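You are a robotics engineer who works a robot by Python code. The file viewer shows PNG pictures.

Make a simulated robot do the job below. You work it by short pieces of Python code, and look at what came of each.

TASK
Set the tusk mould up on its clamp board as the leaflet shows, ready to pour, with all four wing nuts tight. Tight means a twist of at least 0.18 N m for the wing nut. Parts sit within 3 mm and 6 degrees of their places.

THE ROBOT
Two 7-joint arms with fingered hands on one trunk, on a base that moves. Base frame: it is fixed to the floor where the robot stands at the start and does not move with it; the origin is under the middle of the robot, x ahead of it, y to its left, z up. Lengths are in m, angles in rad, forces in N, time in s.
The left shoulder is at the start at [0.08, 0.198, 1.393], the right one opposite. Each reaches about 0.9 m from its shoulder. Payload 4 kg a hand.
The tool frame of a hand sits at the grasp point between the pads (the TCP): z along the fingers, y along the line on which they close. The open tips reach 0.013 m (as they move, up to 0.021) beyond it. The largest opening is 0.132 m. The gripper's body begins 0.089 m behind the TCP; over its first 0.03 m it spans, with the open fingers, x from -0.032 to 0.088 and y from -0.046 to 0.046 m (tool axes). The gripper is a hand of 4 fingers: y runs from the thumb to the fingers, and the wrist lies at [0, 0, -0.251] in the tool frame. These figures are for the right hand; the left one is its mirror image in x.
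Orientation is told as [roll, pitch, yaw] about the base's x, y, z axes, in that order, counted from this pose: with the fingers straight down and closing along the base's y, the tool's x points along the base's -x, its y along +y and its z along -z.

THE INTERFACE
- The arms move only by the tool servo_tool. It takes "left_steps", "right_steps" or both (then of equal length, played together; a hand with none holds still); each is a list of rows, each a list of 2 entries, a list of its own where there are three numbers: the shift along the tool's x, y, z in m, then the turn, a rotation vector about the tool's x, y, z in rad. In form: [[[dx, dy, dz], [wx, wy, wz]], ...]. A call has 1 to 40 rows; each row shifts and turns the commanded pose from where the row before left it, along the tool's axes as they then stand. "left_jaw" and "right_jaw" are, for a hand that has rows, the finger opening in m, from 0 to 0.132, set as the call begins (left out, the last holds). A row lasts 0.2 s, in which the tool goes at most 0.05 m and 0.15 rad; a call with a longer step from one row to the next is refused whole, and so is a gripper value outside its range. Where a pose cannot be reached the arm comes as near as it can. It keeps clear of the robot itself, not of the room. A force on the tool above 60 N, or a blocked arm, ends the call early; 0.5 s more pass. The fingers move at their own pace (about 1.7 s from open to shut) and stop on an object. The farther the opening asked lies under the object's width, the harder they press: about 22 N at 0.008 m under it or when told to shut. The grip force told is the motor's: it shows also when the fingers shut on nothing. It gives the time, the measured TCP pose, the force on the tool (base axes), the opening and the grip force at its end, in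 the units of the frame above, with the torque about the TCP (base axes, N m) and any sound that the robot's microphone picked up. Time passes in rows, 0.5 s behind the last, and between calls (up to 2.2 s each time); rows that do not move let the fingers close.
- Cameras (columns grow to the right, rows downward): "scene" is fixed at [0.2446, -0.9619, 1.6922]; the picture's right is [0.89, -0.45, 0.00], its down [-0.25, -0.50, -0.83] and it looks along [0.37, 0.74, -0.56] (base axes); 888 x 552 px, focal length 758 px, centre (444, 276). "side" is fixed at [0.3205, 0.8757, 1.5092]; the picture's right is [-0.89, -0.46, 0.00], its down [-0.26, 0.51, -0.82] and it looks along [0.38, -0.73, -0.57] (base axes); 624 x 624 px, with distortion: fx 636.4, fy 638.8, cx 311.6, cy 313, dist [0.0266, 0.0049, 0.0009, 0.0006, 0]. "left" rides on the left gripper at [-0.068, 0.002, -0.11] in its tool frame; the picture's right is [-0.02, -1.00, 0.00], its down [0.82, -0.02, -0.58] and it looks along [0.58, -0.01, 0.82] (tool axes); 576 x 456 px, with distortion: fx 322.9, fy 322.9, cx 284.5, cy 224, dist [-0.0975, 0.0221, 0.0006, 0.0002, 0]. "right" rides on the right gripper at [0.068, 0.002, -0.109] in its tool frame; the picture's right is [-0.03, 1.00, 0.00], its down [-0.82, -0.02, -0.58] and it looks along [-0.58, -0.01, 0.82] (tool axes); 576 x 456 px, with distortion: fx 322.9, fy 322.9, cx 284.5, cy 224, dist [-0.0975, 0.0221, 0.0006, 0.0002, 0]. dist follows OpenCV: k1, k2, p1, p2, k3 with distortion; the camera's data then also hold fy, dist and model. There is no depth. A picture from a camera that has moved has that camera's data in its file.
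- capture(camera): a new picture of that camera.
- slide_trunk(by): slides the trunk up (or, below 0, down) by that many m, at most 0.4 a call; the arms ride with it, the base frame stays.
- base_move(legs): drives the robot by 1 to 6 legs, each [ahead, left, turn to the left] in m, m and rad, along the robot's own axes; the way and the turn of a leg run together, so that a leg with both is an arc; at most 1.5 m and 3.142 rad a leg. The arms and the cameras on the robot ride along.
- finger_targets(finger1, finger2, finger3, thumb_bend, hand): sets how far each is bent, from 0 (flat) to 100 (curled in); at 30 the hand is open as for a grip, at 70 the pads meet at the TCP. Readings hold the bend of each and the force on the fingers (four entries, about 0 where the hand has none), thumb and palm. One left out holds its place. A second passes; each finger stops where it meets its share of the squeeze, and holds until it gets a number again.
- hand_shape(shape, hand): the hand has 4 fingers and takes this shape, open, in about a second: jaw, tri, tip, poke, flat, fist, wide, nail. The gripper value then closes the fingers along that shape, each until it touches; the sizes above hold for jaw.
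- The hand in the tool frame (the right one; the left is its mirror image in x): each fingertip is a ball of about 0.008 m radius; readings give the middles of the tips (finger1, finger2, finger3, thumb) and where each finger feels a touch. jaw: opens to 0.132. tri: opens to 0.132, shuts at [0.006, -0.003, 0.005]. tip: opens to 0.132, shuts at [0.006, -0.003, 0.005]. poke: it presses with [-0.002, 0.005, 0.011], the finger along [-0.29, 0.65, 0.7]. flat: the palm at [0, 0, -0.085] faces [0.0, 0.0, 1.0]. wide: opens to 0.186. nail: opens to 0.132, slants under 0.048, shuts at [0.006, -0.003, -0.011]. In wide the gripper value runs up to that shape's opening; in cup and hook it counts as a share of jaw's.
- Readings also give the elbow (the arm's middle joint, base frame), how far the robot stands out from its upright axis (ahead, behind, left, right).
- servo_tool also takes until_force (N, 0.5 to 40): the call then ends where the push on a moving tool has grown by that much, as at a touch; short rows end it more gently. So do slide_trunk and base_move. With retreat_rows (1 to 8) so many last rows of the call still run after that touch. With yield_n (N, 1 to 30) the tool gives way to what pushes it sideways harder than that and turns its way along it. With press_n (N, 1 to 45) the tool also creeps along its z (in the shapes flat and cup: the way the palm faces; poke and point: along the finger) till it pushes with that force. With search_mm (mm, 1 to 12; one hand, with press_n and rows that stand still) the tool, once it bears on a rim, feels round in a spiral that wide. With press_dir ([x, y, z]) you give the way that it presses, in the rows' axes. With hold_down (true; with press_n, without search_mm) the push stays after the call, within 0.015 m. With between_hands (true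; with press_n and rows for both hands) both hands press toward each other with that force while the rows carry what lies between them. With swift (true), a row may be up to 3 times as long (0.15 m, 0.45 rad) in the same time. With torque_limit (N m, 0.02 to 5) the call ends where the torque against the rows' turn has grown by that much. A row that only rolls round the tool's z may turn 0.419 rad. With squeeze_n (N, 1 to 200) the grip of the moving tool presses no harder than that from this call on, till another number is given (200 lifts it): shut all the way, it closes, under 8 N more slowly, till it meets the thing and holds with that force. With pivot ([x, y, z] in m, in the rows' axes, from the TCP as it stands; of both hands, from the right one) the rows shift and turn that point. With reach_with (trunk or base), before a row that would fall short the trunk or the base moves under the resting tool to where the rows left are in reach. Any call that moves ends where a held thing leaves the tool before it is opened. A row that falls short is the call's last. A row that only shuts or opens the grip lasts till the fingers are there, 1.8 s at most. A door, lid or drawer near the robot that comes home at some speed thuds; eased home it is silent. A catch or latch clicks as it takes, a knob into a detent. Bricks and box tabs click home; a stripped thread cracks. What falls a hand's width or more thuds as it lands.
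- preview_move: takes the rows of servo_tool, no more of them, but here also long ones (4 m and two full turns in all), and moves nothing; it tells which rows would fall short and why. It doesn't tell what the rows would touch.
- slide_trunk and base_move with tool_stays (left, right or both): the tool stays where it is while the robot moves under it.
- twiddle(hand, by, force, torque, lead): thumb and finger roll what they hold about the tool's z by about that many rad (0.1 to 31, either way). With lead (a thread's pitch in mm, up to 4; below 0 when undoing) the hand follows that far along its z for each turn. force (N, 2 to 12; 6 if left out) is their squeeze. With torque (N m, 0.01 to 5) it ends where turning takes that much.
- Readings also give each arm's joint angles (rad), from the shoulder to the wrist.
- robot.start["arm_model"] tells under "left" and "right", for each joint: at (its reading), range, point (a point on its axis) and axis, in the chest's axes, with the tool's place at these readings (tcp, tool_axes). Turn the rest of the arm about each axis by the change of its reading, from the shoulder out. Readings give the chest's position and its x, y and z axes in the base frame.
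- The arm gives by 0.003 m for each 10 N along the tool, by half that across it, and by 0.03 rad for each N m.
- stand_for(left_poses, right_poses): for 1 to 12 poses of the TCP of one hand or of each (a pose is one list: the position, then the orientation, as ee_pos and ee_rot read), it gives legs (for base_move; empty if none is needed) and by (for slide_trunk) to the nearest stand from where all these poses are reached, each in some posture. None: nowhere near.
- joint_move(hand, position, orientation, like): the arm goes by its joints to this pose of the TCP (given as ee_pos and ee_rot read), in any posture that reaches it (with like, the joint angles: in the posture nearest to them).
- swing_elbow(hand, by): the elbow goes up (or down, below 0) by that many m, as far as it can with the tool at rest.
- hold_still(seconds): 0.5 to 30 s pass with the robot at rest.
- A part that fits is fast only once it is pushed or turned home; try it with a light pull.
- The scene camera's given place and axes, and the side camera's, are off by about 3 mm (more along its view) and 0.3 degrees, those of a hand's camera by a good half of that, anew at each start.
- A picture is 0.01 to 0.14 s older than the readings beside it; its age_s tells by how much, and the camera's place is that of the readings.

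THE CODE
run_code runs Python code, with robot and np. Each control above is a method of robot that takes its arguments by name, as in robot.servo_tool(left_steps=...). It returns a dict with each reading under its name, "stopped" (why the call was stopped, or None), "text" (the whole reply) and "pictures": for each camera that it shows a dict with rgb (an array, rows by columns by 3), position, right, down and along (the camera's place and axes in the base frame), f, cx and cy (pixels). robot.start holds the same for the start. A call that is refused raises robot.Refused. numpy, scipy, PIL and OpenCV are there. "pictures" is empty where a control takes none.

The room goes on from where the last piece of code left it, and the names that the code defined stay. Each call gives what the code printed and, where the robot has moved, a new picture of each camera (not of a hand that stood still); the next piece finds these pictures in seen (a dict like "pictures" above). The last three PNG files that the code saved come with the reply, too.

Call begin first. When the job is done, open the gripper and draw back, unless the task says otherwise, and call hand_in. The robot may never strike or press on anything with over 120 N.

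Request:
begin()

```text
The code runs in /workdir/runs/start0.
time: 0.0
left_ee_pos: [0.3537, 0.1608, 1.0409]
left_ee_rot: [-0.002, 0.001, 0.001]
left_ft_force: [-0.4, -0.4, 0.0]
left_wrist_torque: [-0.01, 0.0, 0.03]
left_grip_width: 0.132
left_grasp_force: 0.1
left_shape: jaw
left_bend: [30.0, 30.0, 30.0, 30.0]
left_finger forces: [0.0, 0.0, 0.1, 0.1, 0.0, 0.0]
left_fingertips: [[-0.0182, 0.0737, 0.0048], [0.0181, 0.0741, 0.0054], [0.0176, -0.0741, 0.0051], [-0.0185, -0.0741, 0.005]]
left_joint angles: [-0.134, -1.026, 1.66, 1.388, 1.977, 2.719, -2.601]
left_elbow: [0.066, 0.2004, 1.194]
right_ee_pos: [0.3559, -0.1558, 1.0402]
right_ee_rot: [0.0, -0.002, 0.002]
right_ft_force: [0.9, -0.7, 1.0]
right_wrist_torque: [-0.02, 0.03, -0.01]
right_grip_width: 0.1321
right_grasp_force: 0.1
right_shape: jaw
right_bend: [30.0, 30.0, 30.0, 30.0]
right_finger forces: [0.1, 0.0, 0.1, 0.0, 0.1, 0.0]
right_fingertips: [[0.0179, 0.0743, 0.0056], [-0.0179, 0.0745, 0.0047], [-0.0181, -0.0739, 0.0057], [0.0175, -0.0737, 0.0055]]
right_joint angles: [-0.152, -0.946, 1.58, 1.428, 1.847, 2.861, 0.429]
right_elbow: [0.0744, -0.1999, 1.1782]
trunk travel left (down, up): [-0.803, 0.037]
robot x, y, heading: [0.0017, 0.0002, -0.001]
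stands out: [0.448, 0.275, 0.276, 0.278]
chest position: [0.0016, -0.0009, 1.3938]
chest axes: [[1.0, 0.0, -0.0008], [0.0, 1.0, 0.0], [0.0008, 0.0, 1.0]]
at 0 s; pictures: scene, right, left, side
```

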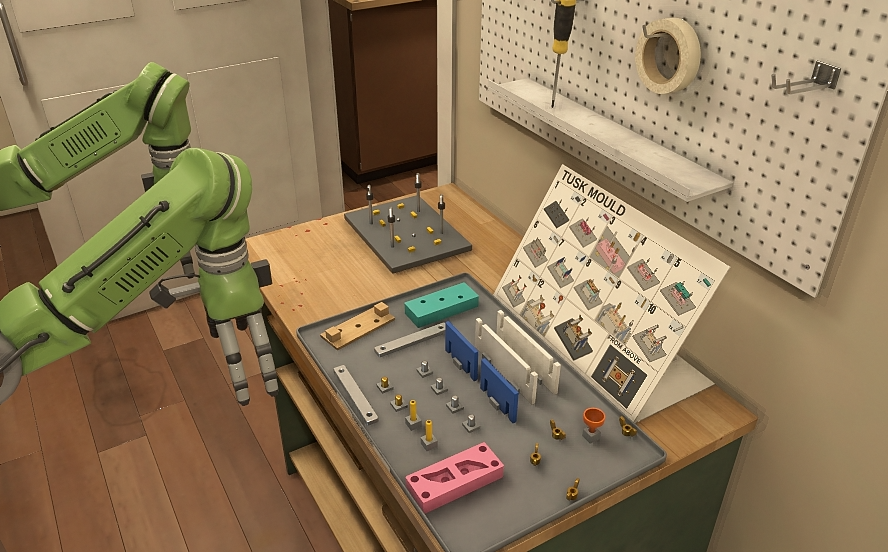

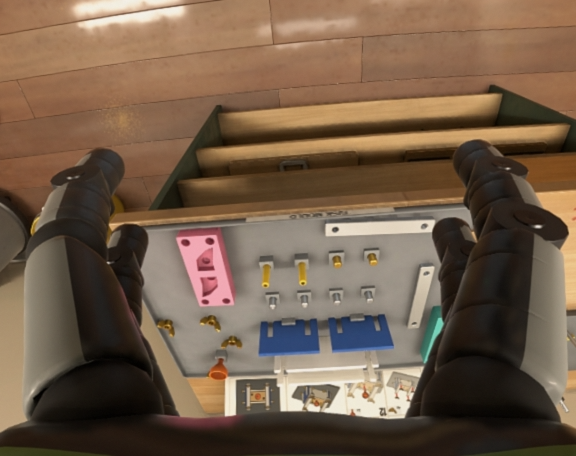

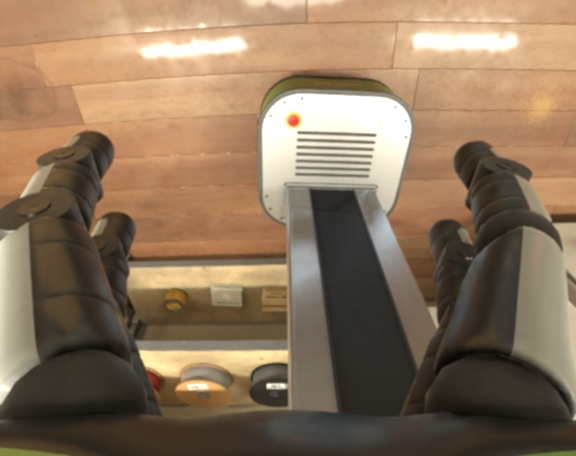

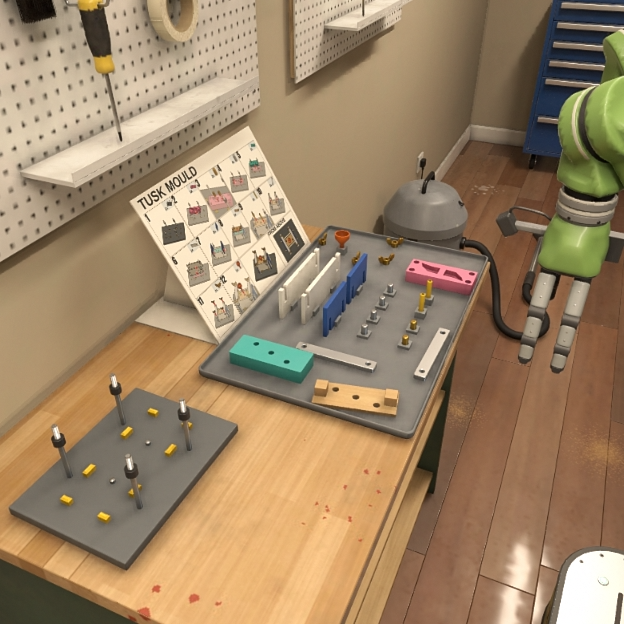

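```python
import numpy as np, cv2, json, time, os
from PIL import Image
print(os.getcwd())
print(robot.start.keys())
for k,v in robot.start['pictures'].items():
    print(k,{kk:(vv if kk!='rgb' else vv.shape) for kk,vv in v.items()})
print(robot.start['arm_model'])
print([m for m in dir(robot) if not m.startswith('_')])
def crop(img,x0,y0,x1,y1,s,name):
    c=img[y0:y1,x0:x1]
    c=cv2.resize(c,None,fx=s,fy=s,interpolation=cv2.INTER_CUBIC)
    Image.fromarray(c).save(name)
P=robot.start['pictures']
crop(P['scene']['rgb'],480,150,750,430,4,'a.png')
crop(P['scene']['rgb'],290,260,680,552,3,'b.png')
crop(P['side']['rgb'],0,350,260,580,4,'c.png')
```

```text
/workdir/runs/start0
dict_keys(['stopped', 'text', 'time', 'left_ee_pos', 'left_ee_rot', 'left_ft_force', 'left_wrist_torque', 'left_grip_width', 'left_grasp_force', 'left_shape', 'left_bend', 'left_finger forces', 'left_fingertips', 'left_joint angles', 'left_elbow', 'right_ee_pos', 'right_ee_rot', 'right_ft_force', 'right_wrist_torque', 'right_grip_width', 'right_grasp_force', 'right_shape', 'right_bend', 'right_finger forces', 'right_fingertips', 'right_joint angles', 'right_elbow', 'trunk travel left (down, up)', 'robot x, y, heading', 'stands out', 'chest position', 'chest axes', 'pictures', 'arm_model'])
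scene {'position': array([ 0.2446, -0.9619,  1.6922]), 'right': array([ 0.893, -0.45 ,  0.   ]), 'down': array([-0.2538, -0.5036, -0.8259]), 'along': array([ 0.3716,  0.7375, -0.5639]), 'f': 758.3, 'cx': 444.0, 'cy': 276.0, 'age_s': 0.05, 'rgb': (552, 888, 3)}
right {'position': array([ 0.2877, -0.1526,  1.1493]), 'right': array([2.600e-02, 9.997e-01, 1.000e-04]), 'down': array([ 0.8155, -0.0212,  0.5784]), 'along': array([ 0.5782, -0.015 , -0.8157]), 'f': 322.9, 'cx': 284.5, 'cy': 224.0, 'fy': 322.9, 'dist': array([-0.0975,  0.0221,  0.0006,  0.0002,  0.    ]), 'model': 'radial', 'age_s': 0.054, 'rgb': (456, 576, 3)}
left {'position': array([0.4217, 0.1616, 1.1507]), 'right': array([ 0.0264, -0.9996,  0.0036]), 'down': array([-0.8165, -0.0195,  0.577 ]), 'along': array([-0.5768, -0.0183, -0.8167]), 'f': 322.9, 'cx': 284.5, 'cy': 224.0, 'fy': 322.9, 'dist': array([-0.0975,  0.0221,  0.0006,  0.0002,  0.    ]), 'model': 'radial', 'age_s': 0.022, 'rgb': (456, 576, 3)}
side {'position': array([0.3205, 0.8757, 1.5092]), 'right': array([-0.8877, -0.4605,  0.    ]), 'down': array([-0.2641,  0.509 , -0.8192]), 'along': array([ 0.3772, -0.7272, -0.5735]), 'f': 636.4, 'cx': 311.6, 'cy': 313.0, 'fy': 638.8, 'dist': array([0.0266, 0.0049, 0.0009, 0.0006, 0.    ]), 'model': 'radial', 'age_s': 0.048, 'rgb': (624, 624, 3)}
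{'left': {'at': [-0.13474, -1.0266, 1.65998, 1.38789, 1.97693, 2.7194, -2.60054], 'range': [[-1.8675, 1.8675], [-1.15192, 2.16421], [-0.45379, 1.65806], [0.03491, 2.56563], [-2.86234, 2.86234], [-2.86234, 2.86234], [-3.00197, 3.00197]], 'point': [[0.0789, 0.1975, 0.1002], [0.0789, 0.1975, 0.0002], [-0.0634, 0.2168, -0.0869], [0.064, 0.1996, -0.2008], [0.1666, 0.1857, -0.1906], [0.3517, 0.1606, -0.1002], [0.3518, 0.1605, -0.1702]], 'axis': [[-0.0008, 0.0, 1.0], [-0.1343, -0.9909, -0.0001], [-0.1343, -0.9909, -0.0001], [-0.1343, -0.9909, -0.0001], [-0.8918, 0.1209, -0.4361], [-0.7439, 0.4459, 0.4978], [-0.0023, 0.0015, 1.0]], 'slides': [False, False, False, False, False, False, False], 'tcp': [0.3522, 0.1602, -0.3515], 'tool_axes': [[-1.0, -0.0011, -0.0023], [-0.0011, 1.0, -0.0015], [0.0023, -0.0015, -1.0]]}, 'right': {'at': [-0.15272, -0.94579, 1.57952, 1.42716, 1.84726, 2.8599, 0.42918], 'range': [[-1.8675, 1.8675], [-1.15192, 2.16421], [-0.45379, 1.65806], [0.03491, 2.56563], [-2.86234, 2.86234], [-2.86234, 2.86234], [-3.00197, 3.00197]], 'point': [[0.0789, -0.1975, 0.1002], [0.0789, -0.1975, 0.0002], [-0.0556, -0.2183, -0.0982], [0.0715, -0.1987, -0.2121], [0.1734, -0.183, -0.1978], [0.3542, -0.1552, -0.1], [0.3543, -0.1552, -0.17]], 'axis': [[0.0008, 0.0, -1.0], [0.1521, -0.9884, 0.0001], [0.1521, -0.9884, 0.0001], [0.1521, -0.9884, 0.0001], [0.8717, 0.1342, 0.4713], [0.7881, 0.3604, -0.499], [0.0013, 0.0003, -1.0]], 'slides': [False, False, False, False, False, False, False], 'tcp': [0.3546, -0.1551, -0.3514], 'tool_axes': [[-1.0, 0.0002, -0.0013], [0.0002, 1.0, 0.0003], [0.0013, 0.0003, -1.0]]}}
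['Refused', 'start']
at 0 s; pictures: a.png, b.png, c.png
```

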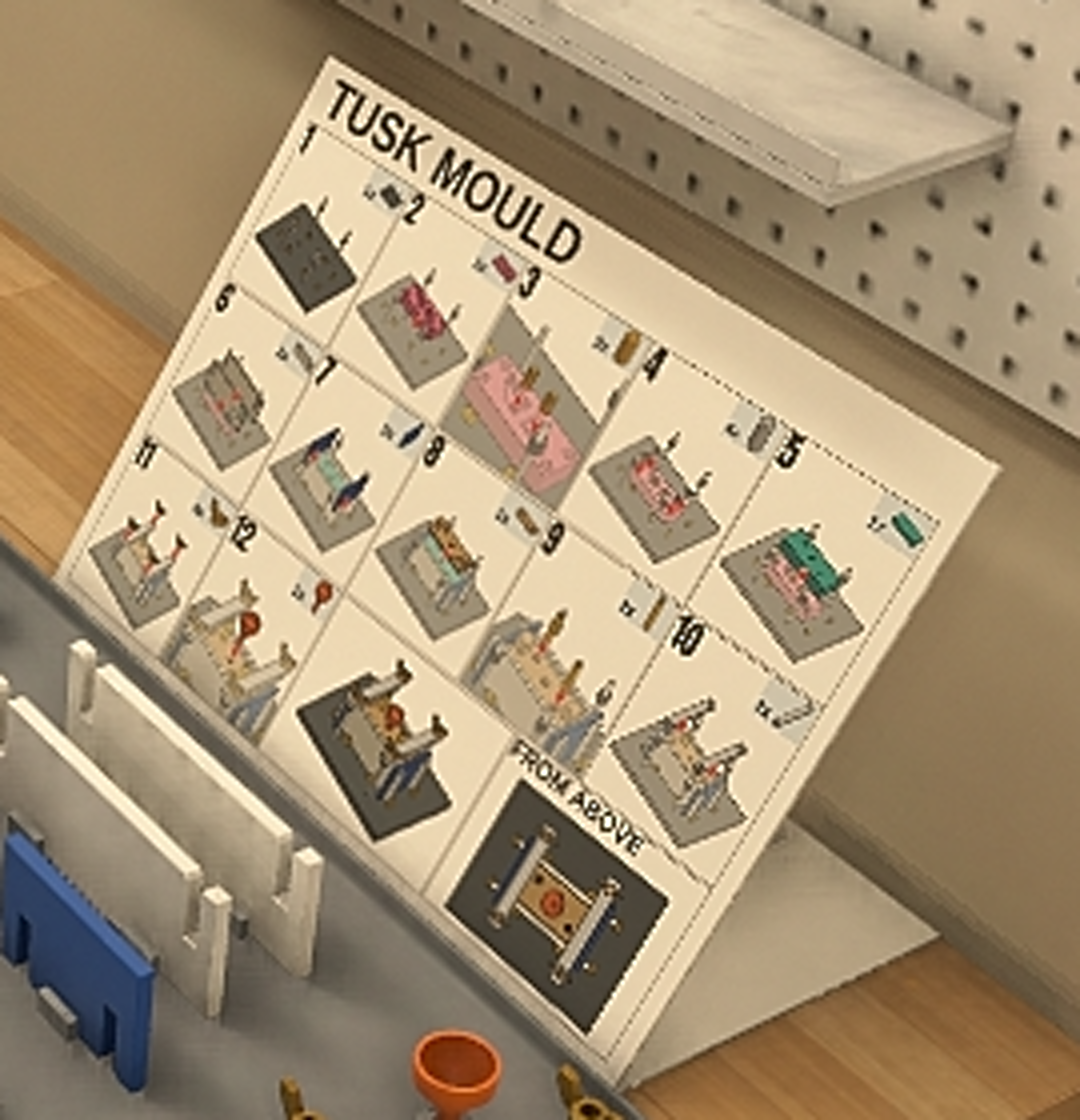

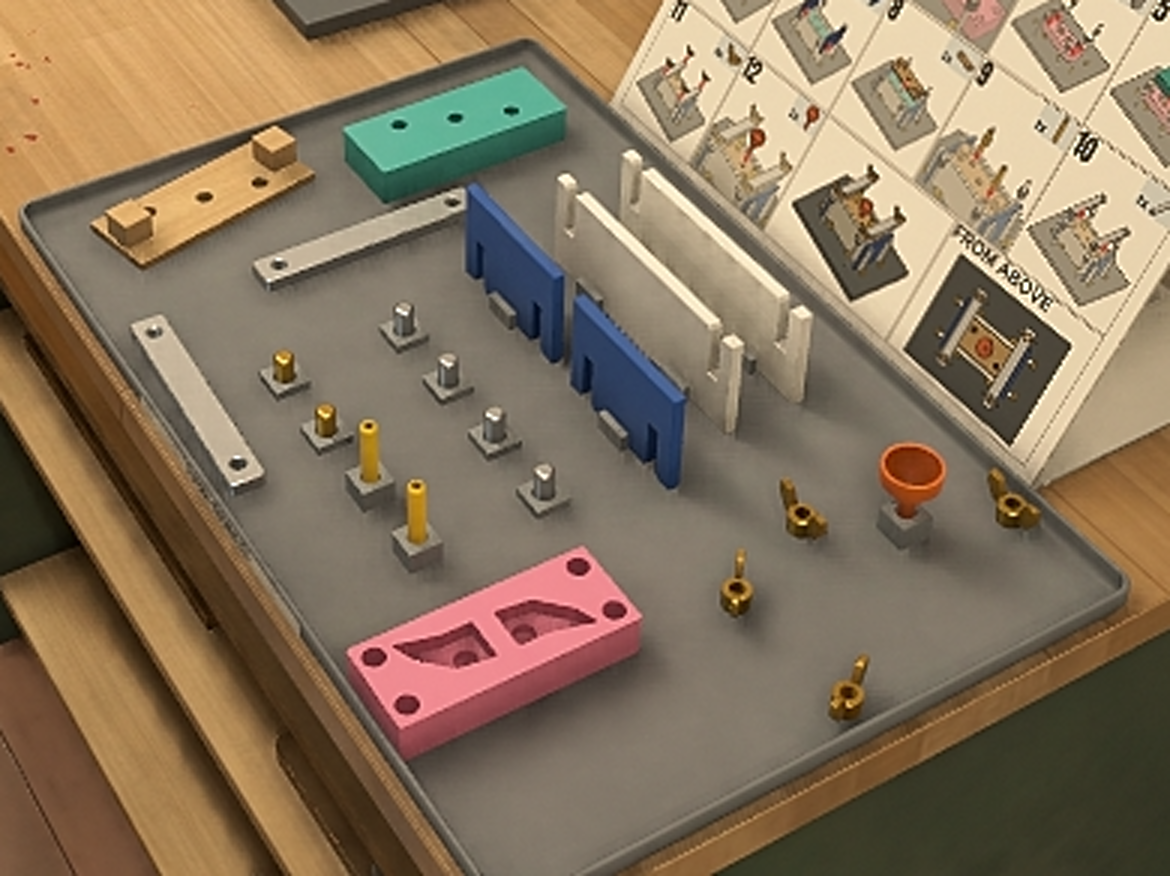

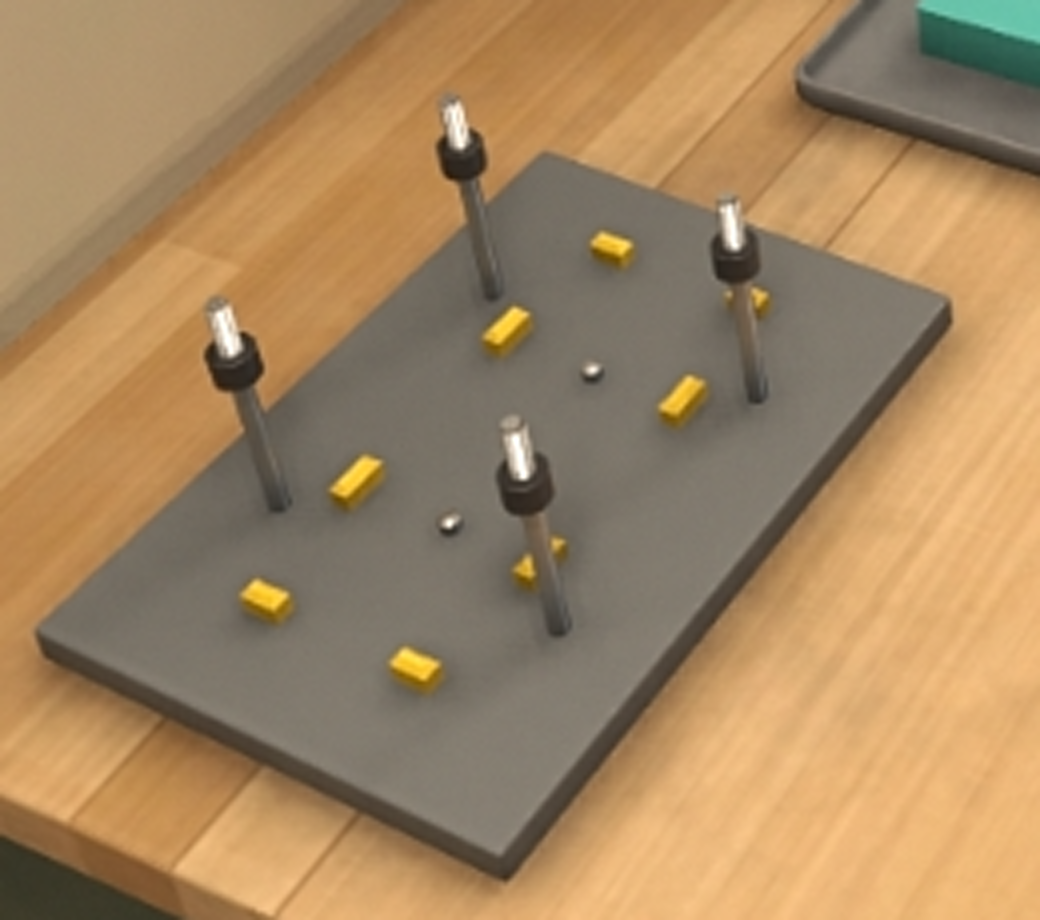

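```python
from scipy.spatial.transform import Rotation as Rot
from scipy.optimize import least_squares
np.set_printoptions(precision=4,suppress=True,linewidth=160)
def camK(c):
    return np.array([[c['f'],0,c['cx']],[0,c.get('fy',c['f']),c['cy']],[0,0,1.]]), np.array(c.get('dist',np.zeros(5)),float)
def camR(c):
    M=np.array([c['right'],c['down'],c['along']],float)
    U,S,Vt=np.linalg.svd(M); return U@Vt   # world->cam
def proj(c,X):
    X=np.atleast_2d(np.array(X,float)); K,d=camK(c)
    Y=(X-c['position'])@camR(c).T
    x=Y[:,0]/Y[:,2]; y=Y[:,1]/Y[:,2]; r2=x*x+y*y
    k=1+d[0]*r2+d[1]*r2*r2+d[4]*r2**3
    xd=x*k+2*d[2]*x*y+d[3]*(r2+2*x*x); yd=y*k+d[2]*(r2+2*y*y)+2*d[3]*x*y
    return np.c_[K[0,0]*xd+K[0,2],K[1,1]*yd+K[1,2]]
def ray(c,uv):
    K,d=camK(c)
    p=cv2.undistortPointsIter(np.array(uv,float).reshape(-1,1,2),K,d,None,None,(cv2.TERM_CRITERIA_COUNT|cv2.TERM_CRITERIA_EPS,50,1e-9)).reshape(-1,2)
    v=np.c_[p,np.ones(len(p))]@camR(c)
    v/=np.linalg.norm(v,axis=1)[:,None]
    return v if np.ndim(uv)>1 else v[0]
def onz(c,uv,z):
    v=ray(c,uv); 
    if v.ndim==1: return c['position']+v*(z-c['position'][2])/v[2]
    return c['position']+v*((z-c['position'][2])/v[:,2])[:,None]
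def tri(obs):
    A=np.zeros((3,3));b=np.zeros(3)
    for c,uv in obs:
        v=ray(c,uv);M=np.eye(3)-np.outer(v,v);A+=M;b+=M@c['position']
    X=np.linalg.solve(A,b)
    return X,[float(np.round(np.linalg.norm(proj(c,X)[0]-uv),1)) for c,uv in obs]
S0,D0=P['scene'],P['side']
for n,a,b in [('leaf TL',(562,164),(131,203)),('leaf TR',(730,267),(248,126)),('leaf BL',(494,295),(218,342)),
  ('board c near-right',(393,269),(237.5,425)),('board far-right',(471,246),(136.5,388)),('board near-left',(344,213),(126,562)),
  ('funnel',(594,416),(342,235)),('teal mid hole',(442,299.5),(271,353)),('wood mid hole',(358,325.5),(356,397)),
  ('post1',(369.5,186),(128,455)),('post2',(418,174),(54.5,425)),('post3',(441.5,196),(113,375)),('post4',(392,208),(182,400))]:
    print(n,*tri([(S0,a),(D0,b)]))
```

```text
leaf TL [1.0528 0.1325 1.0398] [0.3, 0.4]
leaf TR [ 1.0812 -0.2873  1.0409] [0.2, 0.1]
leaf BL [0.9068 0.1206 0.7834] [1.1, 1.2]
board c near-right [0.7544 0.2904 0.7909] [0.5, 0.7]
board far-right [0.9489 0.2972 0.7919] [1.3, 1.7]
board near-left [0.7447 0.5582 0.7956] [0.9, 1.6]
funnel [ 0.8491 -0.2919  0.828 ] [0.2, 0.2]
teal mid hole [0.7893 0.1263 0.8056] [0.5, 0.6]
wood mid hole [0.6166 0.1435 0.7887] [0.4, 0.5]
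post1 [0.7857 0.4833 0.8935] [1.0, 1.8]
post2 [0.9085 0.4872 0.8941] [0.9, 1.6]
post3 [0.9116 0.3709 0.8915] [1.0, 1.6]
post4 [0.7897 0.3676 0.8922] [0.4, 0.6]
at 0 s; pictures: none, as the robot has not moved
```

```python
R0=np.diag([-1.,1,-1])
def RR(roll=0,pitch=0,yaw=0): return Rot.from_euler('xyz',[roll,pitch,yaw]).as_matrix()@R0
def rpy(R): return Rot.from_matrix(R@R0).as_euler('xyz')
ST={'r':robot.start}
LOG=[]
def upd(r):
    ST['r']=r; return r
def pose(h,r=None):
    r=r or ST['r']; return np.array(r[h+'_ee_pos'],float),RR(*r[h+'_ee_rot'])
def rows_between(p0,Ra,p1,Rb,v=0.04,w=0.12,nmin=1):
    d=np.array(p1,float)-p0; rv=Rot.from_matrix(Ra.T@Rb).as_rotvec()
    n=max(nmin,int(np.ceil(np.linalg.norm(d)/v-1e-9)),int(np.ceil(np.linalg.norm(rv)/w-1e-9)))
    rows=[];R=Ra.copy()
    for i in range(n):
        rows.append([(R.T@d/n).tolist(),(rv/n).tolist()]); R=R@Rot.from_rotvec(rv/n).as_matrix()
    return rows
Z=[[0,0,0],[0,0,0]]
def brief(h,r=None):
    r=r or ST['r']
    print(f"t={r['time']:.1f} {h} p={np.array(r[h+'_ee_pos'])} rot={np.array(r[h+'_ee_rot'])} F={r[h+'_ft_force']} T={r[h+'_wrist_torque']} w={r[h+'_grip_width']} g={r[h+'_grasp_force']} stop={r['stopped']}")
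for n,a,z in [('table near-left',(248,237),0.778),('table far-left',(453,184),0.778),('table far right',(757,420),0.778),('table front',(420,520),0.778)]:
    print(n,onz(S0,a,z))
print('shelf',tri([(S0,(687,200)),(D0,(230,92))]),tri([(S0,(482,84)),(D0,(72,180))]))
print('driver tip',tri([(S0,(553,106)),(D0,(120,139))]))
print(robot.stand_for(right_poses=[[0.85,-0.1,0.95,0,-0.4,0],[0.62,-0.25,0.79,0,0,0],[0.86,-0.33,0.79,0,0,0],[0.8,0.13,0.79,0,0,0]]))
print(robot.stand_for(left_poses=[[0.91,0.49,0.80,0,0,0],[0.85,0.42,1.0,0,0,0],[0.62,0.0,0.79,0,0,0]]))
```

```text
table near-left [0.5143 0.5805 0.778 ]
table far-left [1.0588 0.602  0.778 ]
table far right [ 1.1224 -0.3833  0.778 ]
table front [ 0.533  -0.3121  0.778 ]
shelf (array([ 1.0571, -0.2002,  1.1311]), [6.0, 4.9]) (array([0.9727, 0.3106, 1.1602]), [2.3, 3.6])
driver tip (array([1.0334, 0.15  , 1.1576]), [0.9, 1.1])
{'stopped': None, 'text': 'legs: [[0.225, 0.0, 0.0], [0.0, 0.0, 0.524]]\nby: -0.2', 'legs': [[0.225, 0.0, 0.0], [0.0, 0.0, 0.524]], 'by': -0.2, 'pictures': {}}
{'stopped': None, 'text': 'legs: [[0.225, 0.225, 0.0], [0.0, 0.0, -0.262]]\nby: -0.2', 'legs': [[0.225, 0.225, 0.0], [0.0, 0.0, -0.262]], 'by': -0.2, 'pictures': {}}
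at 0 s; pictures: scene, side
```

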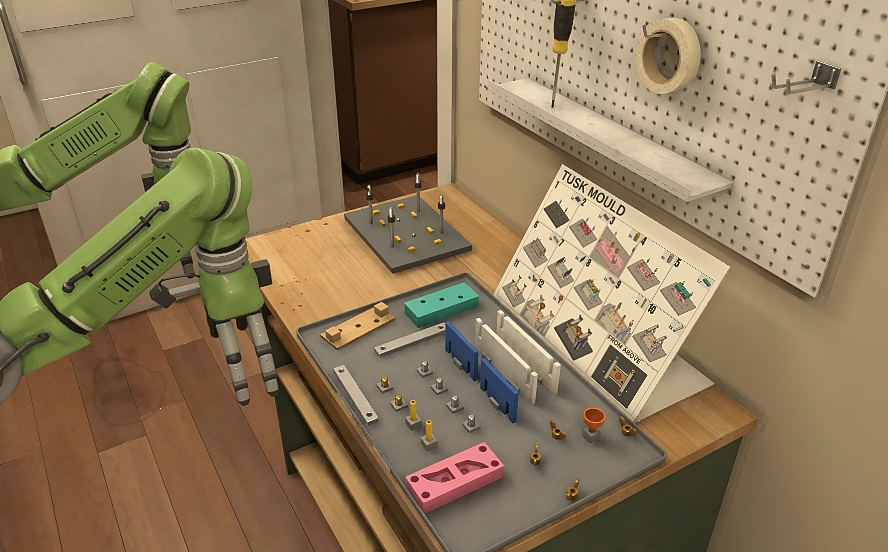

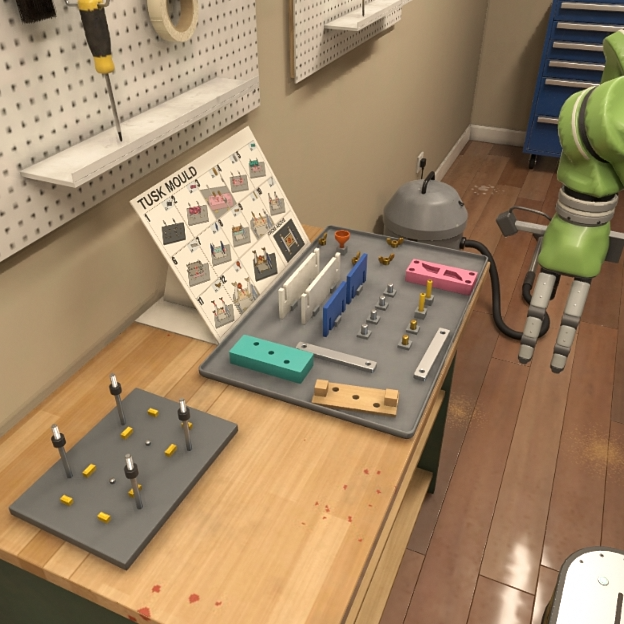

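```python
L0=P['left']
for z in (0.05,0.2,0.3): print(z,onz(L0,[(335,78),(335,92),(259,160),(412,160),(280,95)],z))
print(onz(P['right'],[(221,112),(500,94),(198,148),(560,125),(160,212),(430,193)],0.778))
r=upd(robot.base_move(legs=[[0.18,0,0]]))
print(r['text'])
```

```text
0.05 [[ 0.2238 -0.0103  0.05  ]
 [ 0.1798 -0.0149  0.05  ]
 [-0.0699  0.2383  0.05  ]
 [-0.052  -0.3305  0.05  ]
 [ 0.1645  0.1657  0.05  ]]
0.2 [[ 0.2508  0.0132  0.2   ]
 [ 0.2128  0.0092  0.2   ]
 [-0.0029  0.2279  0.2   ]
 [ 0.0125 -0.2634  0.2   ]
 [ 0.1996  0.1651  0.2   ]]
0.3 [[ 0.2688  0.0288  0.3   ]
 [ 0.2347  0.0252  0.3   ]
 [ 0.0417  0.2209  0.3   ]
 [ 0.0556 -0.2187  0.3   ]
 [ 0.223   0.1647  0.3   ]]
[[ 0.3917 -0.2281  0.778 ]
 [ 0.3744  0.0923  0.778 ]
 [ 0.4344 -0.2621  0.778 ]
 [ 0.41    0.1836  0.778 ]
 [ 0.5258 -0.3323  0.778 ]
 [ 0.5048  0.0376  0.778 ]]
time: 2.2
left_ee_pos: [0.5363, 0.1617, 1.0401]
left_ee_rot: [-0.002, 0.003, 0.001]
left_ft_force: [0.7, 0.1, 0.3]
left_wrist_torque: [0.03, 0.02, -0.02]
left_grip_width: 0.132
left_grasp_force: 0.0
left_shape: jaw
left_bend: [30.0, 30.0, 30.0, 30.0]
left_finger forces: [0.0, 0.0, 0.1, 0.0, 0.1, 0.0]
left_fingertips: [[-0.0182, 0.0737, 0.0048], [0.0181, 0.0741, 0.0054], [0.0176, -0.0741, 0.0051], [-0.0185, -0.0741, 0.005]]
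left_joint angles: [-0.134, -1.026, 1.662, 1.384, 1.976, 2.721, -2.602]
left_elbow: [0.2433, 0.2022, 1.1926]
right_ee_pos: [0.5391, -0.1548, 1.0414]
right_ee_rot: [0.0, 0.004, 0.004]
right_ft_force: [0.4, 0.1, 0.1]
right_wrist_torque: [0.0, 0.01, 0.0]
right_grip_width: 0.1321
right_grasp_force: 0.0
right_shape: jaw
right_bend: [30.0, 30.0, 30.0, 30.0]
right_finger forces: [0.0, 0.1, 0.0, 0.0, 0.0, 0.0]
right_fingertips: [[0.0179, 0.0743, 0.0056], [-0.0179, 0.0745, 0.0047], [-0.0181, -0.0739, 0.0057], [0.0175, -0.0737, 0.0055]]
right_joint angles: [-0.152, -0.944, 1.583, 1.422, 1.847, 2.861, 0.428]
right_elbow: [0.2547, -0.1998, 1.1811]
trunk travel left (down, up): [-0.803, 0.037]
robot x, y, heading: [0.1798, 0.0066, 0.0]
stands out: [0.451, 0.275, 0.276, 0.278]
chest position: [0.1838, 0.0002, 1.393]
chest axes: [[1.0, 0.0014, -0.0024], [-0.0014, 1.0, 0.0], [0.0024, 0.0, 1.0]]
at 2 s; pictures: scene, right, left, side
```

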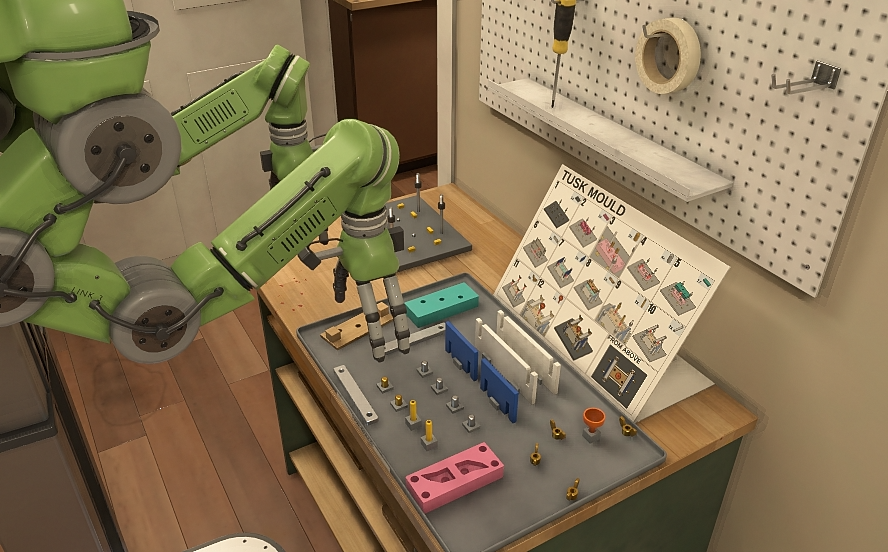

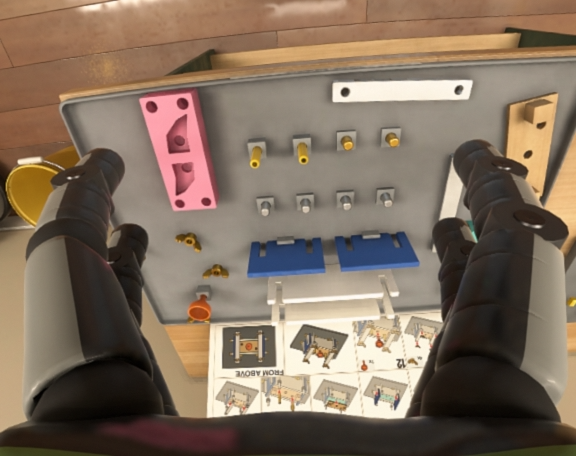

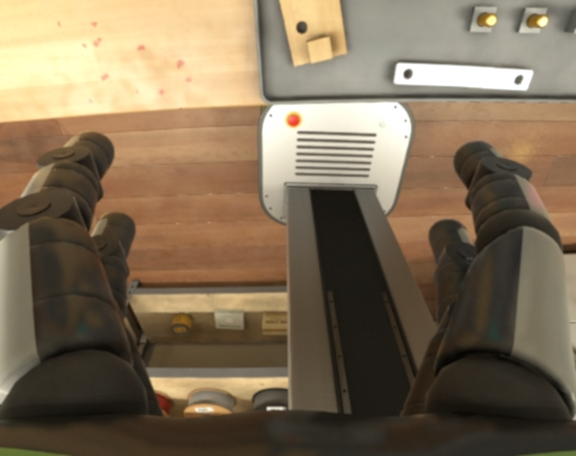

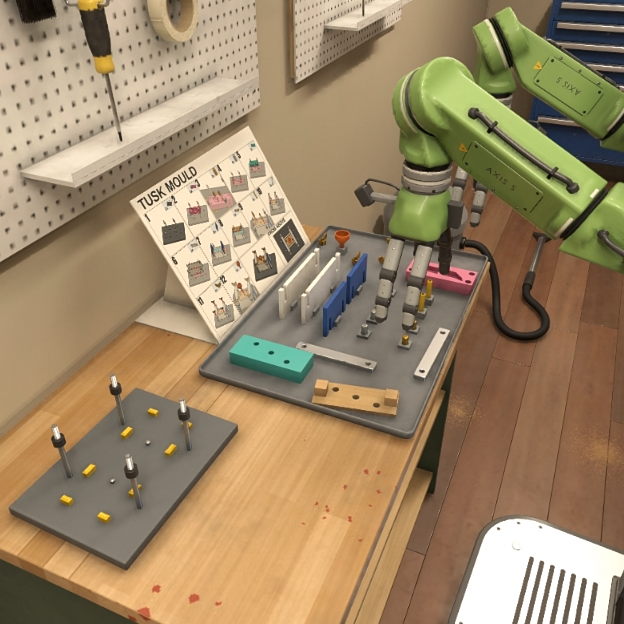

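```python
def servo(h,rows,jaw=None,**kw):
    a={h+'_steps':rows}
    if jaw is not None: a[h+'_jaw']=float(jaw)
    return upd(robot.servo_tool(**a,**kw))
def goto(h,p,R=None,jaw=None,v=0.04,w=0.12,check=True,fine=0,quiet=False,**kw):
    p0,Ra=pose(h)
    if R is None: R=Ra
    rows=rows_between(p0,Ra,p,R,v,w)
    if check:
        pv=robot.preview_move(**{h+'_steps':rows[:40]})
        ST['pv']=pv
        if not pv_ok(pv): raise RuntimeError('preview: '+pv['text'])
    for i in range(0,len(rows),40):
        r=servo(h,rows[i:i+40],jaw,**kw)
        if r['stopped']: break
    for k in range(fine):
        if r['stopped']: break
        p0,Ra=pose(h)
        if np.linalg.norm(p0-p)<0.0004 and Rot.from_matrix(Ra.T@R).magnitude()<0.004: break
        r=servo(h,rows_between(p0,Ra,p,R,v,w))
    if not quiet: brief(h)
    return r
p0,Ra=pose('right')
pv=robot.preview_move(right_steps=rows_between(p0,Ra,[0.89,-0.096,0.96],RR(0,-0.436,0.06)))
print(pv)
pv=robot.preview_move(right_steps=rows_between(p0,Ra,[1.2,-0.096,0.96],RR(0,-0.436,0.06)))
print(pv)
```

```text
{'stopped': None, 'text': 'every row is in reach\nright fingertips at the last pose, as now bent (base frame): [[0.87, -0.024, 0.949], [0.902, -0.022, 0.965], [0.911, -0.17, 0.965], [0.878, -0.172, 0.949]]', 'every row is in reach': '', 'right fingertips at the last pose, as now bent (base frame)': [[0.87, -0.024, 0.949], [0.902, -0.022, 0.965], [0.911, -0.17, 0.965], [0.878, -0.172, 0.949]], 'pictures': {}}
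{'stopped': None, 'text': 'right hand would fall short: row 11, 12, 13, 14, 15, 16, 17 (row 11: the arm is stretched; short by 0.012 m and 0.0 rad; no clear posture reaches the last pose from here; it does with the base 0.3 m ahead and 0.0 to the left; with reach_with the robot looks for a place from which the rows are in reach)\nright fingertips at the last pose, as now bent (base frame): [[1.18, -0.024, 0.95], [1.212, -0.022, 0.966], [1.221, -0.17, 0.966], [1.188, -0.172, 0.95]]', 'right hand would fall short': 'row 11, 12, 13, 14, 15, 16, 17 (row 11: the arm is stretched; short by 0.012 m and 0.0 rad; no clear posture reaches the last pose from here; it does with the base 0.3 m ahead and 0.0 to the left; with reach_with the robot looks for a place from which the rows are in reach)', 'right fingertips at the last pose, as now bent (base frame)': [[1.18, -0.024, 0.95], [1.212, -0.022, 0.966], [1.221, -0.17, 0.966], [1.188, -0.172, 0.95]], 'pictures': {}}
at 2 s; pictures: scene, side
```

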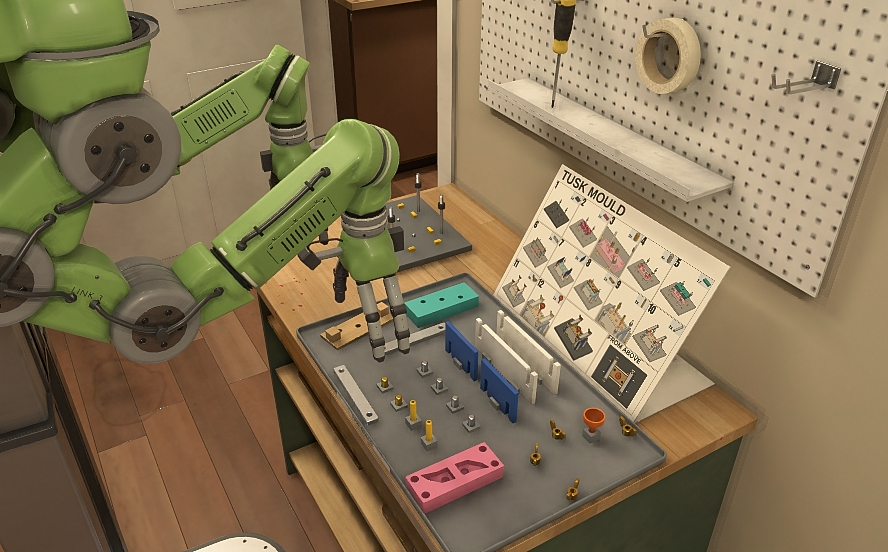

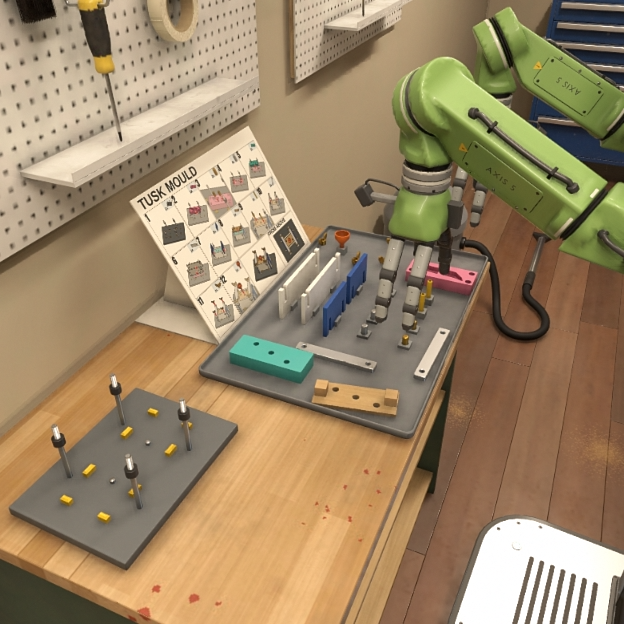

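```python
def pv_ok(pv): return 'every row is in reach' in pv['text']
TL=np.array([1.0528,0.1325,1.0398]);TR=np.array([1.0812,-0.2873,1.0409]);BL=np.array([0.9068,0.1206,0.7834])
lu=(TR-TL)/np.linalg.norm(TR-TL); lv=(BL-TL); lv-=lu*(lv@lu); lv/=np.linalg.norm(lv); ln=np.cross(lv,lu); print(ln)
def rectify(c,o,u,v,u0,u1,v0,v1,ppm,interp=cv2.INTER_CUBIC):
    us=np.arange(u0,u1,1/ppm);vs=np.arange(v0,v1,1/ppm)
    U,V=np.meshgrid(us,vs)
    X=o+U.reshape(-1,1)*u+V.reshape(-1,1)*v
    m=proj(c,X).astype(np.float32).reshape(len(vs),len(us),2)
    return cv2.remap(c['rgb'],m[...,0],m[...,1],interp)
def save(img,n): Image.fromarray(np.ascontiguousarray(img)).save(n)
def cap(name):
    r=robot.capture(camera=name); return r['pictures'][name]
r=goto('right',[0.89,-0.096,0.96],RR(0,-0.436,0.06))
print(r['pictures'].keys())
c=cap('right')
save(rectify(c,TL,lu,lv,0,0.42,0,0.3,3000),'a.png')
```

```text
[-0.8664 -0.0573  0.496 ]
t=4.8 right p=[ 0.8896 -0.0957  0.961 ] rot=[-0.004 -0.442  0.059] F=[0.2, 0.0, 0.0] T=[0.0, -0.01, 0.05] w=0.1321 g=0.0 stop=None
dict_keys([])
at 5 s; pictures: scene, right, side, a.png
```

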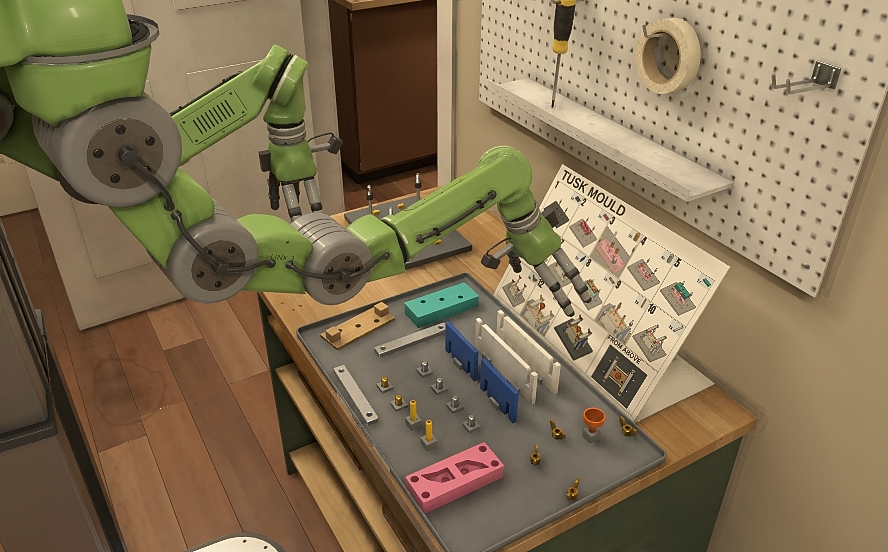

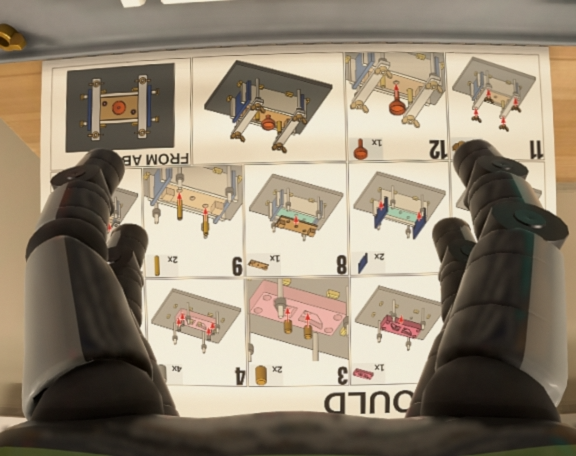

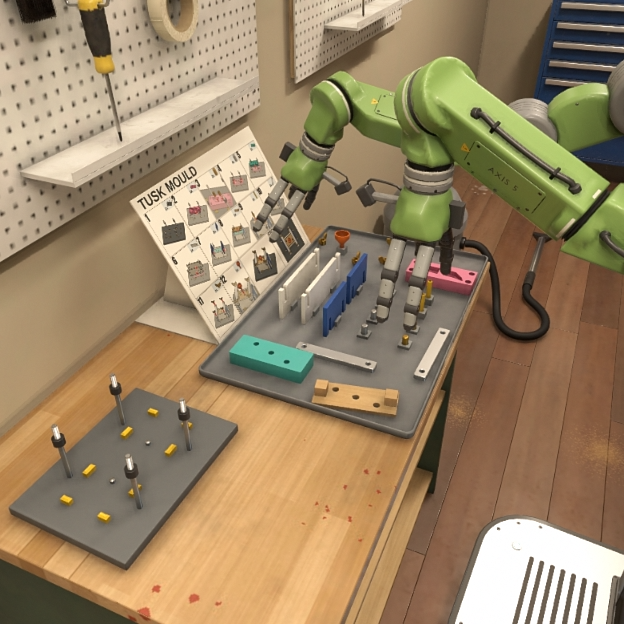

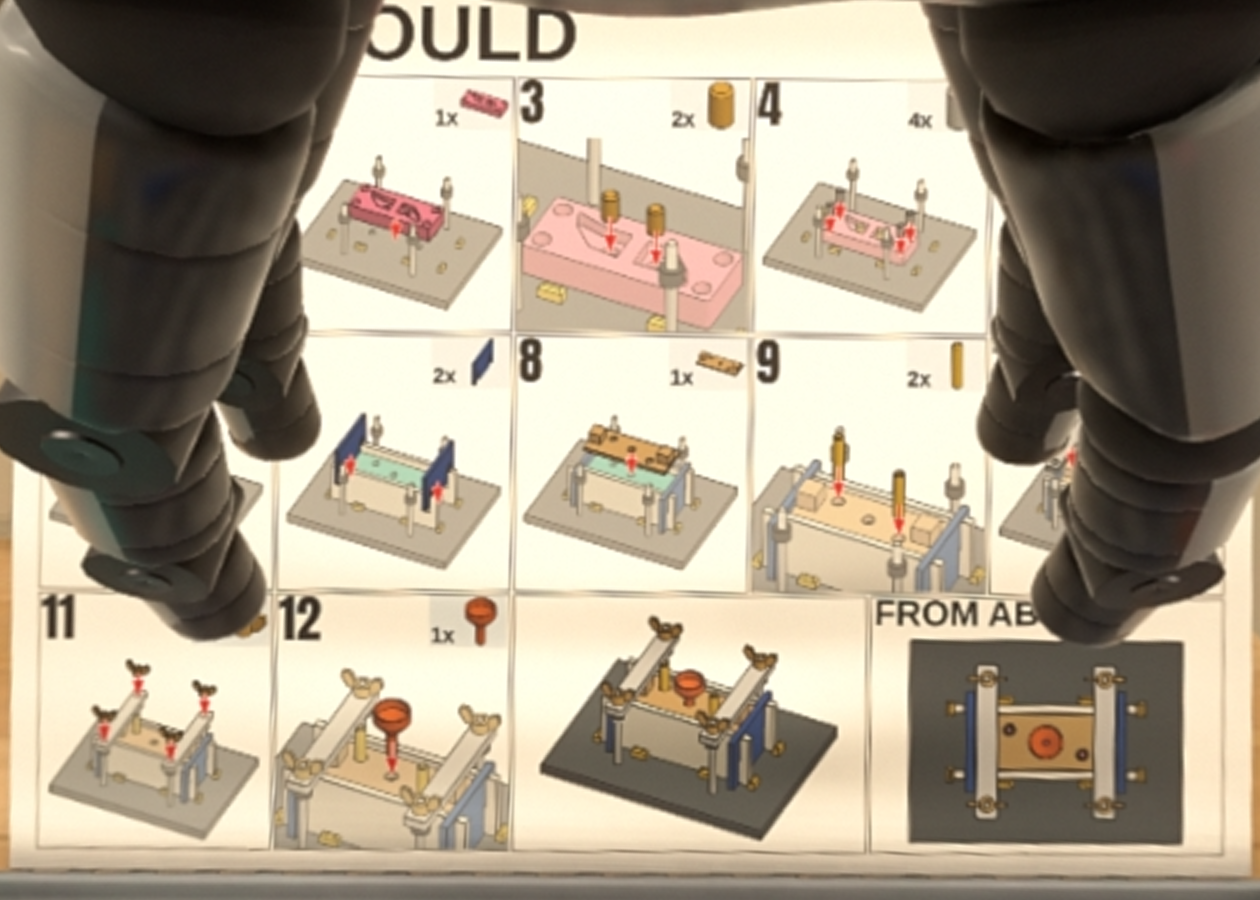

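```python
CAMOFF={'right':np.array([0.068,0.002,-0.109]),'left':np.array([-0.068,0.002,-0.11])}
Rl=RR(0,-0.436,0.06)
LV={}
for i,u in enumerate([0.09,0.21,0.335]):
    cp=TL+lu*u+lv*0.145+ln*0.18
    p=cp-Rl@CAMOFF['right']
    print(p,(p-TL)@ln)
    goto('right',p,Rl,v=0.03)
    LV[i]=cap('right')
save(rectify(LV[0],TL,lu,lv,0.005,0.18,0.02,0.29,5000),'a.png')
save(rectify(LV[1],TL,lu,lv,0.15,0.30,0.02,0.29,5000),'b.png')
save(rectify(LV[2],TL,lu,lv,0.245,0.42,0.02,0.29,5000),'c.png')
```

```text
[0.9388 0.0317 0.9333] 0.05175658113063933
Traceback (most recent call last):
  File "code7", line 9, in <module>
    goto('right',p,Rl,v=0.03)
    ~~~~^^^^^^^^^^^^^^^^^^^^^
  File "code5", line 13, in goto
    if not pv_ok(pv): raise RuntimeError('preview: '+pv['text'])
                      ^^^^^^^^^^^^^^^^^^^^^^^^^^^^^^^^^^^^^^^^^^
RuntimeError: preview: right hand would fall short: row 5 (row 5: the arm is stretched; short by 0.01 m and 0.0 rad; the last pose is in reach with the trunk moved by -0.05 m; with reach_with the robot looks for a place from which the rows are in reach)
right fingertips at the last pose, as now bent (base frame): [[0.918, 0.104, 0.922], [0.951, 0.106, 0.937], [0.96, -0.042, 0.937], [0.927, -0.044, 0.922]]
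at 5 s; pictures: scene, side
```

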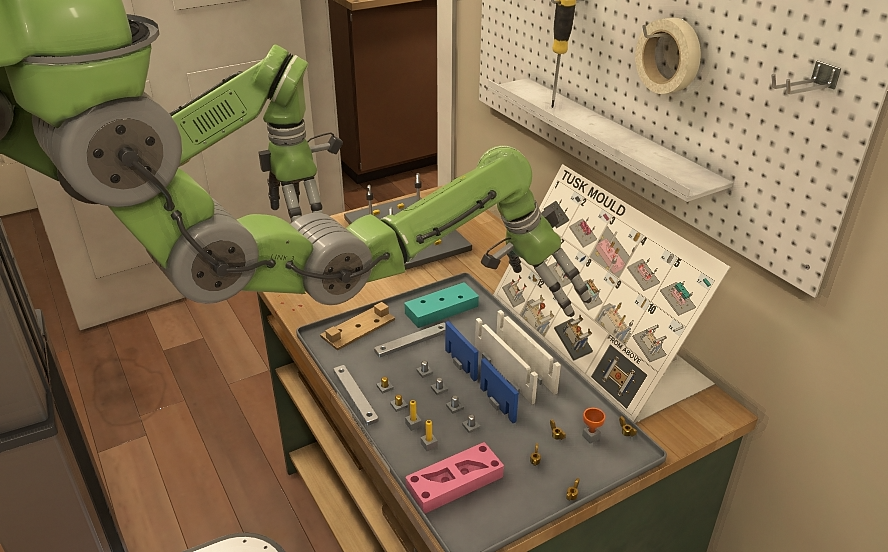

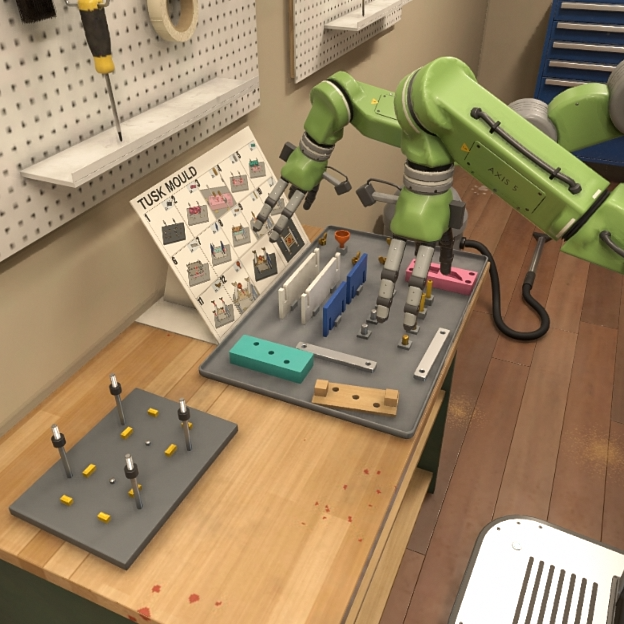

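```python
r=upd(robot.slide_trunk(by=-0.1,tool_stays='right'));brief('right');brief('left')
for i,u in enumerate([0.09,0.21,0.335]):
    cp=TL+lu*u+lv*0.145+ln*0.18
    p=cp-Rl@CAMOFF['right']
    goto('right',p,Rl,v=0.03)
    LV[i]=cap('right')
save(rectify(LV[0],TL,lu,lv,0.005,0.18,0.02,0.29,5000),'a.png')
save(rectify(LV[1],TL,lu,lv,0.15,0.30,0.02,0.29,5000),'b.png')
save(rectify(LV[2],TL,lu,lv,0.245,0.42,0.02,0.29,5000),'c.png')
```

```text
t=7.0 right p=[ 0.8904 -0.0965  0.9611] rot=[-0.004 -0.443  0.06 ] F=[-0.1, 0.1, -0.4] T=[0.0, 0.04, 0.02] w=0.1321 g=0.1 stop=None
t=7.0 left p=[0.5339 0.1613 0.9405] rot=[-0.002  0.001  0.001] F=[0.0, 0.4, -1.1] T=[-0.01, 0.03, -0.01] w=0.132 g=0.1 stop=None
t=8.5 right p=[0.9362 0.0337 0.9322] rot=[ 0.007 -0.433  0.054] F=[-0.2, 0.0, 0.1] T=[-0.03, 0.01, 0.01] w=0.1321 g=0.1 stop=None
t=10.5 right p=[ 0.9484 -0.0902  0.9352] rot=[-0.001 -0.431  0.058] F=[0.6, -0.5, 0.2] T=[0.0, -0.01, -0.02] w=0.1321 g=0.0 stop=None
t=12.1 right p=[ 0.9555 -0.2119  0.9338] rot=[-0.006 -0.436  0.069] F=[0.1, 0.5, 0.2] T=[0.03, 0.01, -0.02] w=0.1321 g=0.1 stop=None
at 12 s; pictures: scene, right, left, side, a.png, b.png, c.png
```

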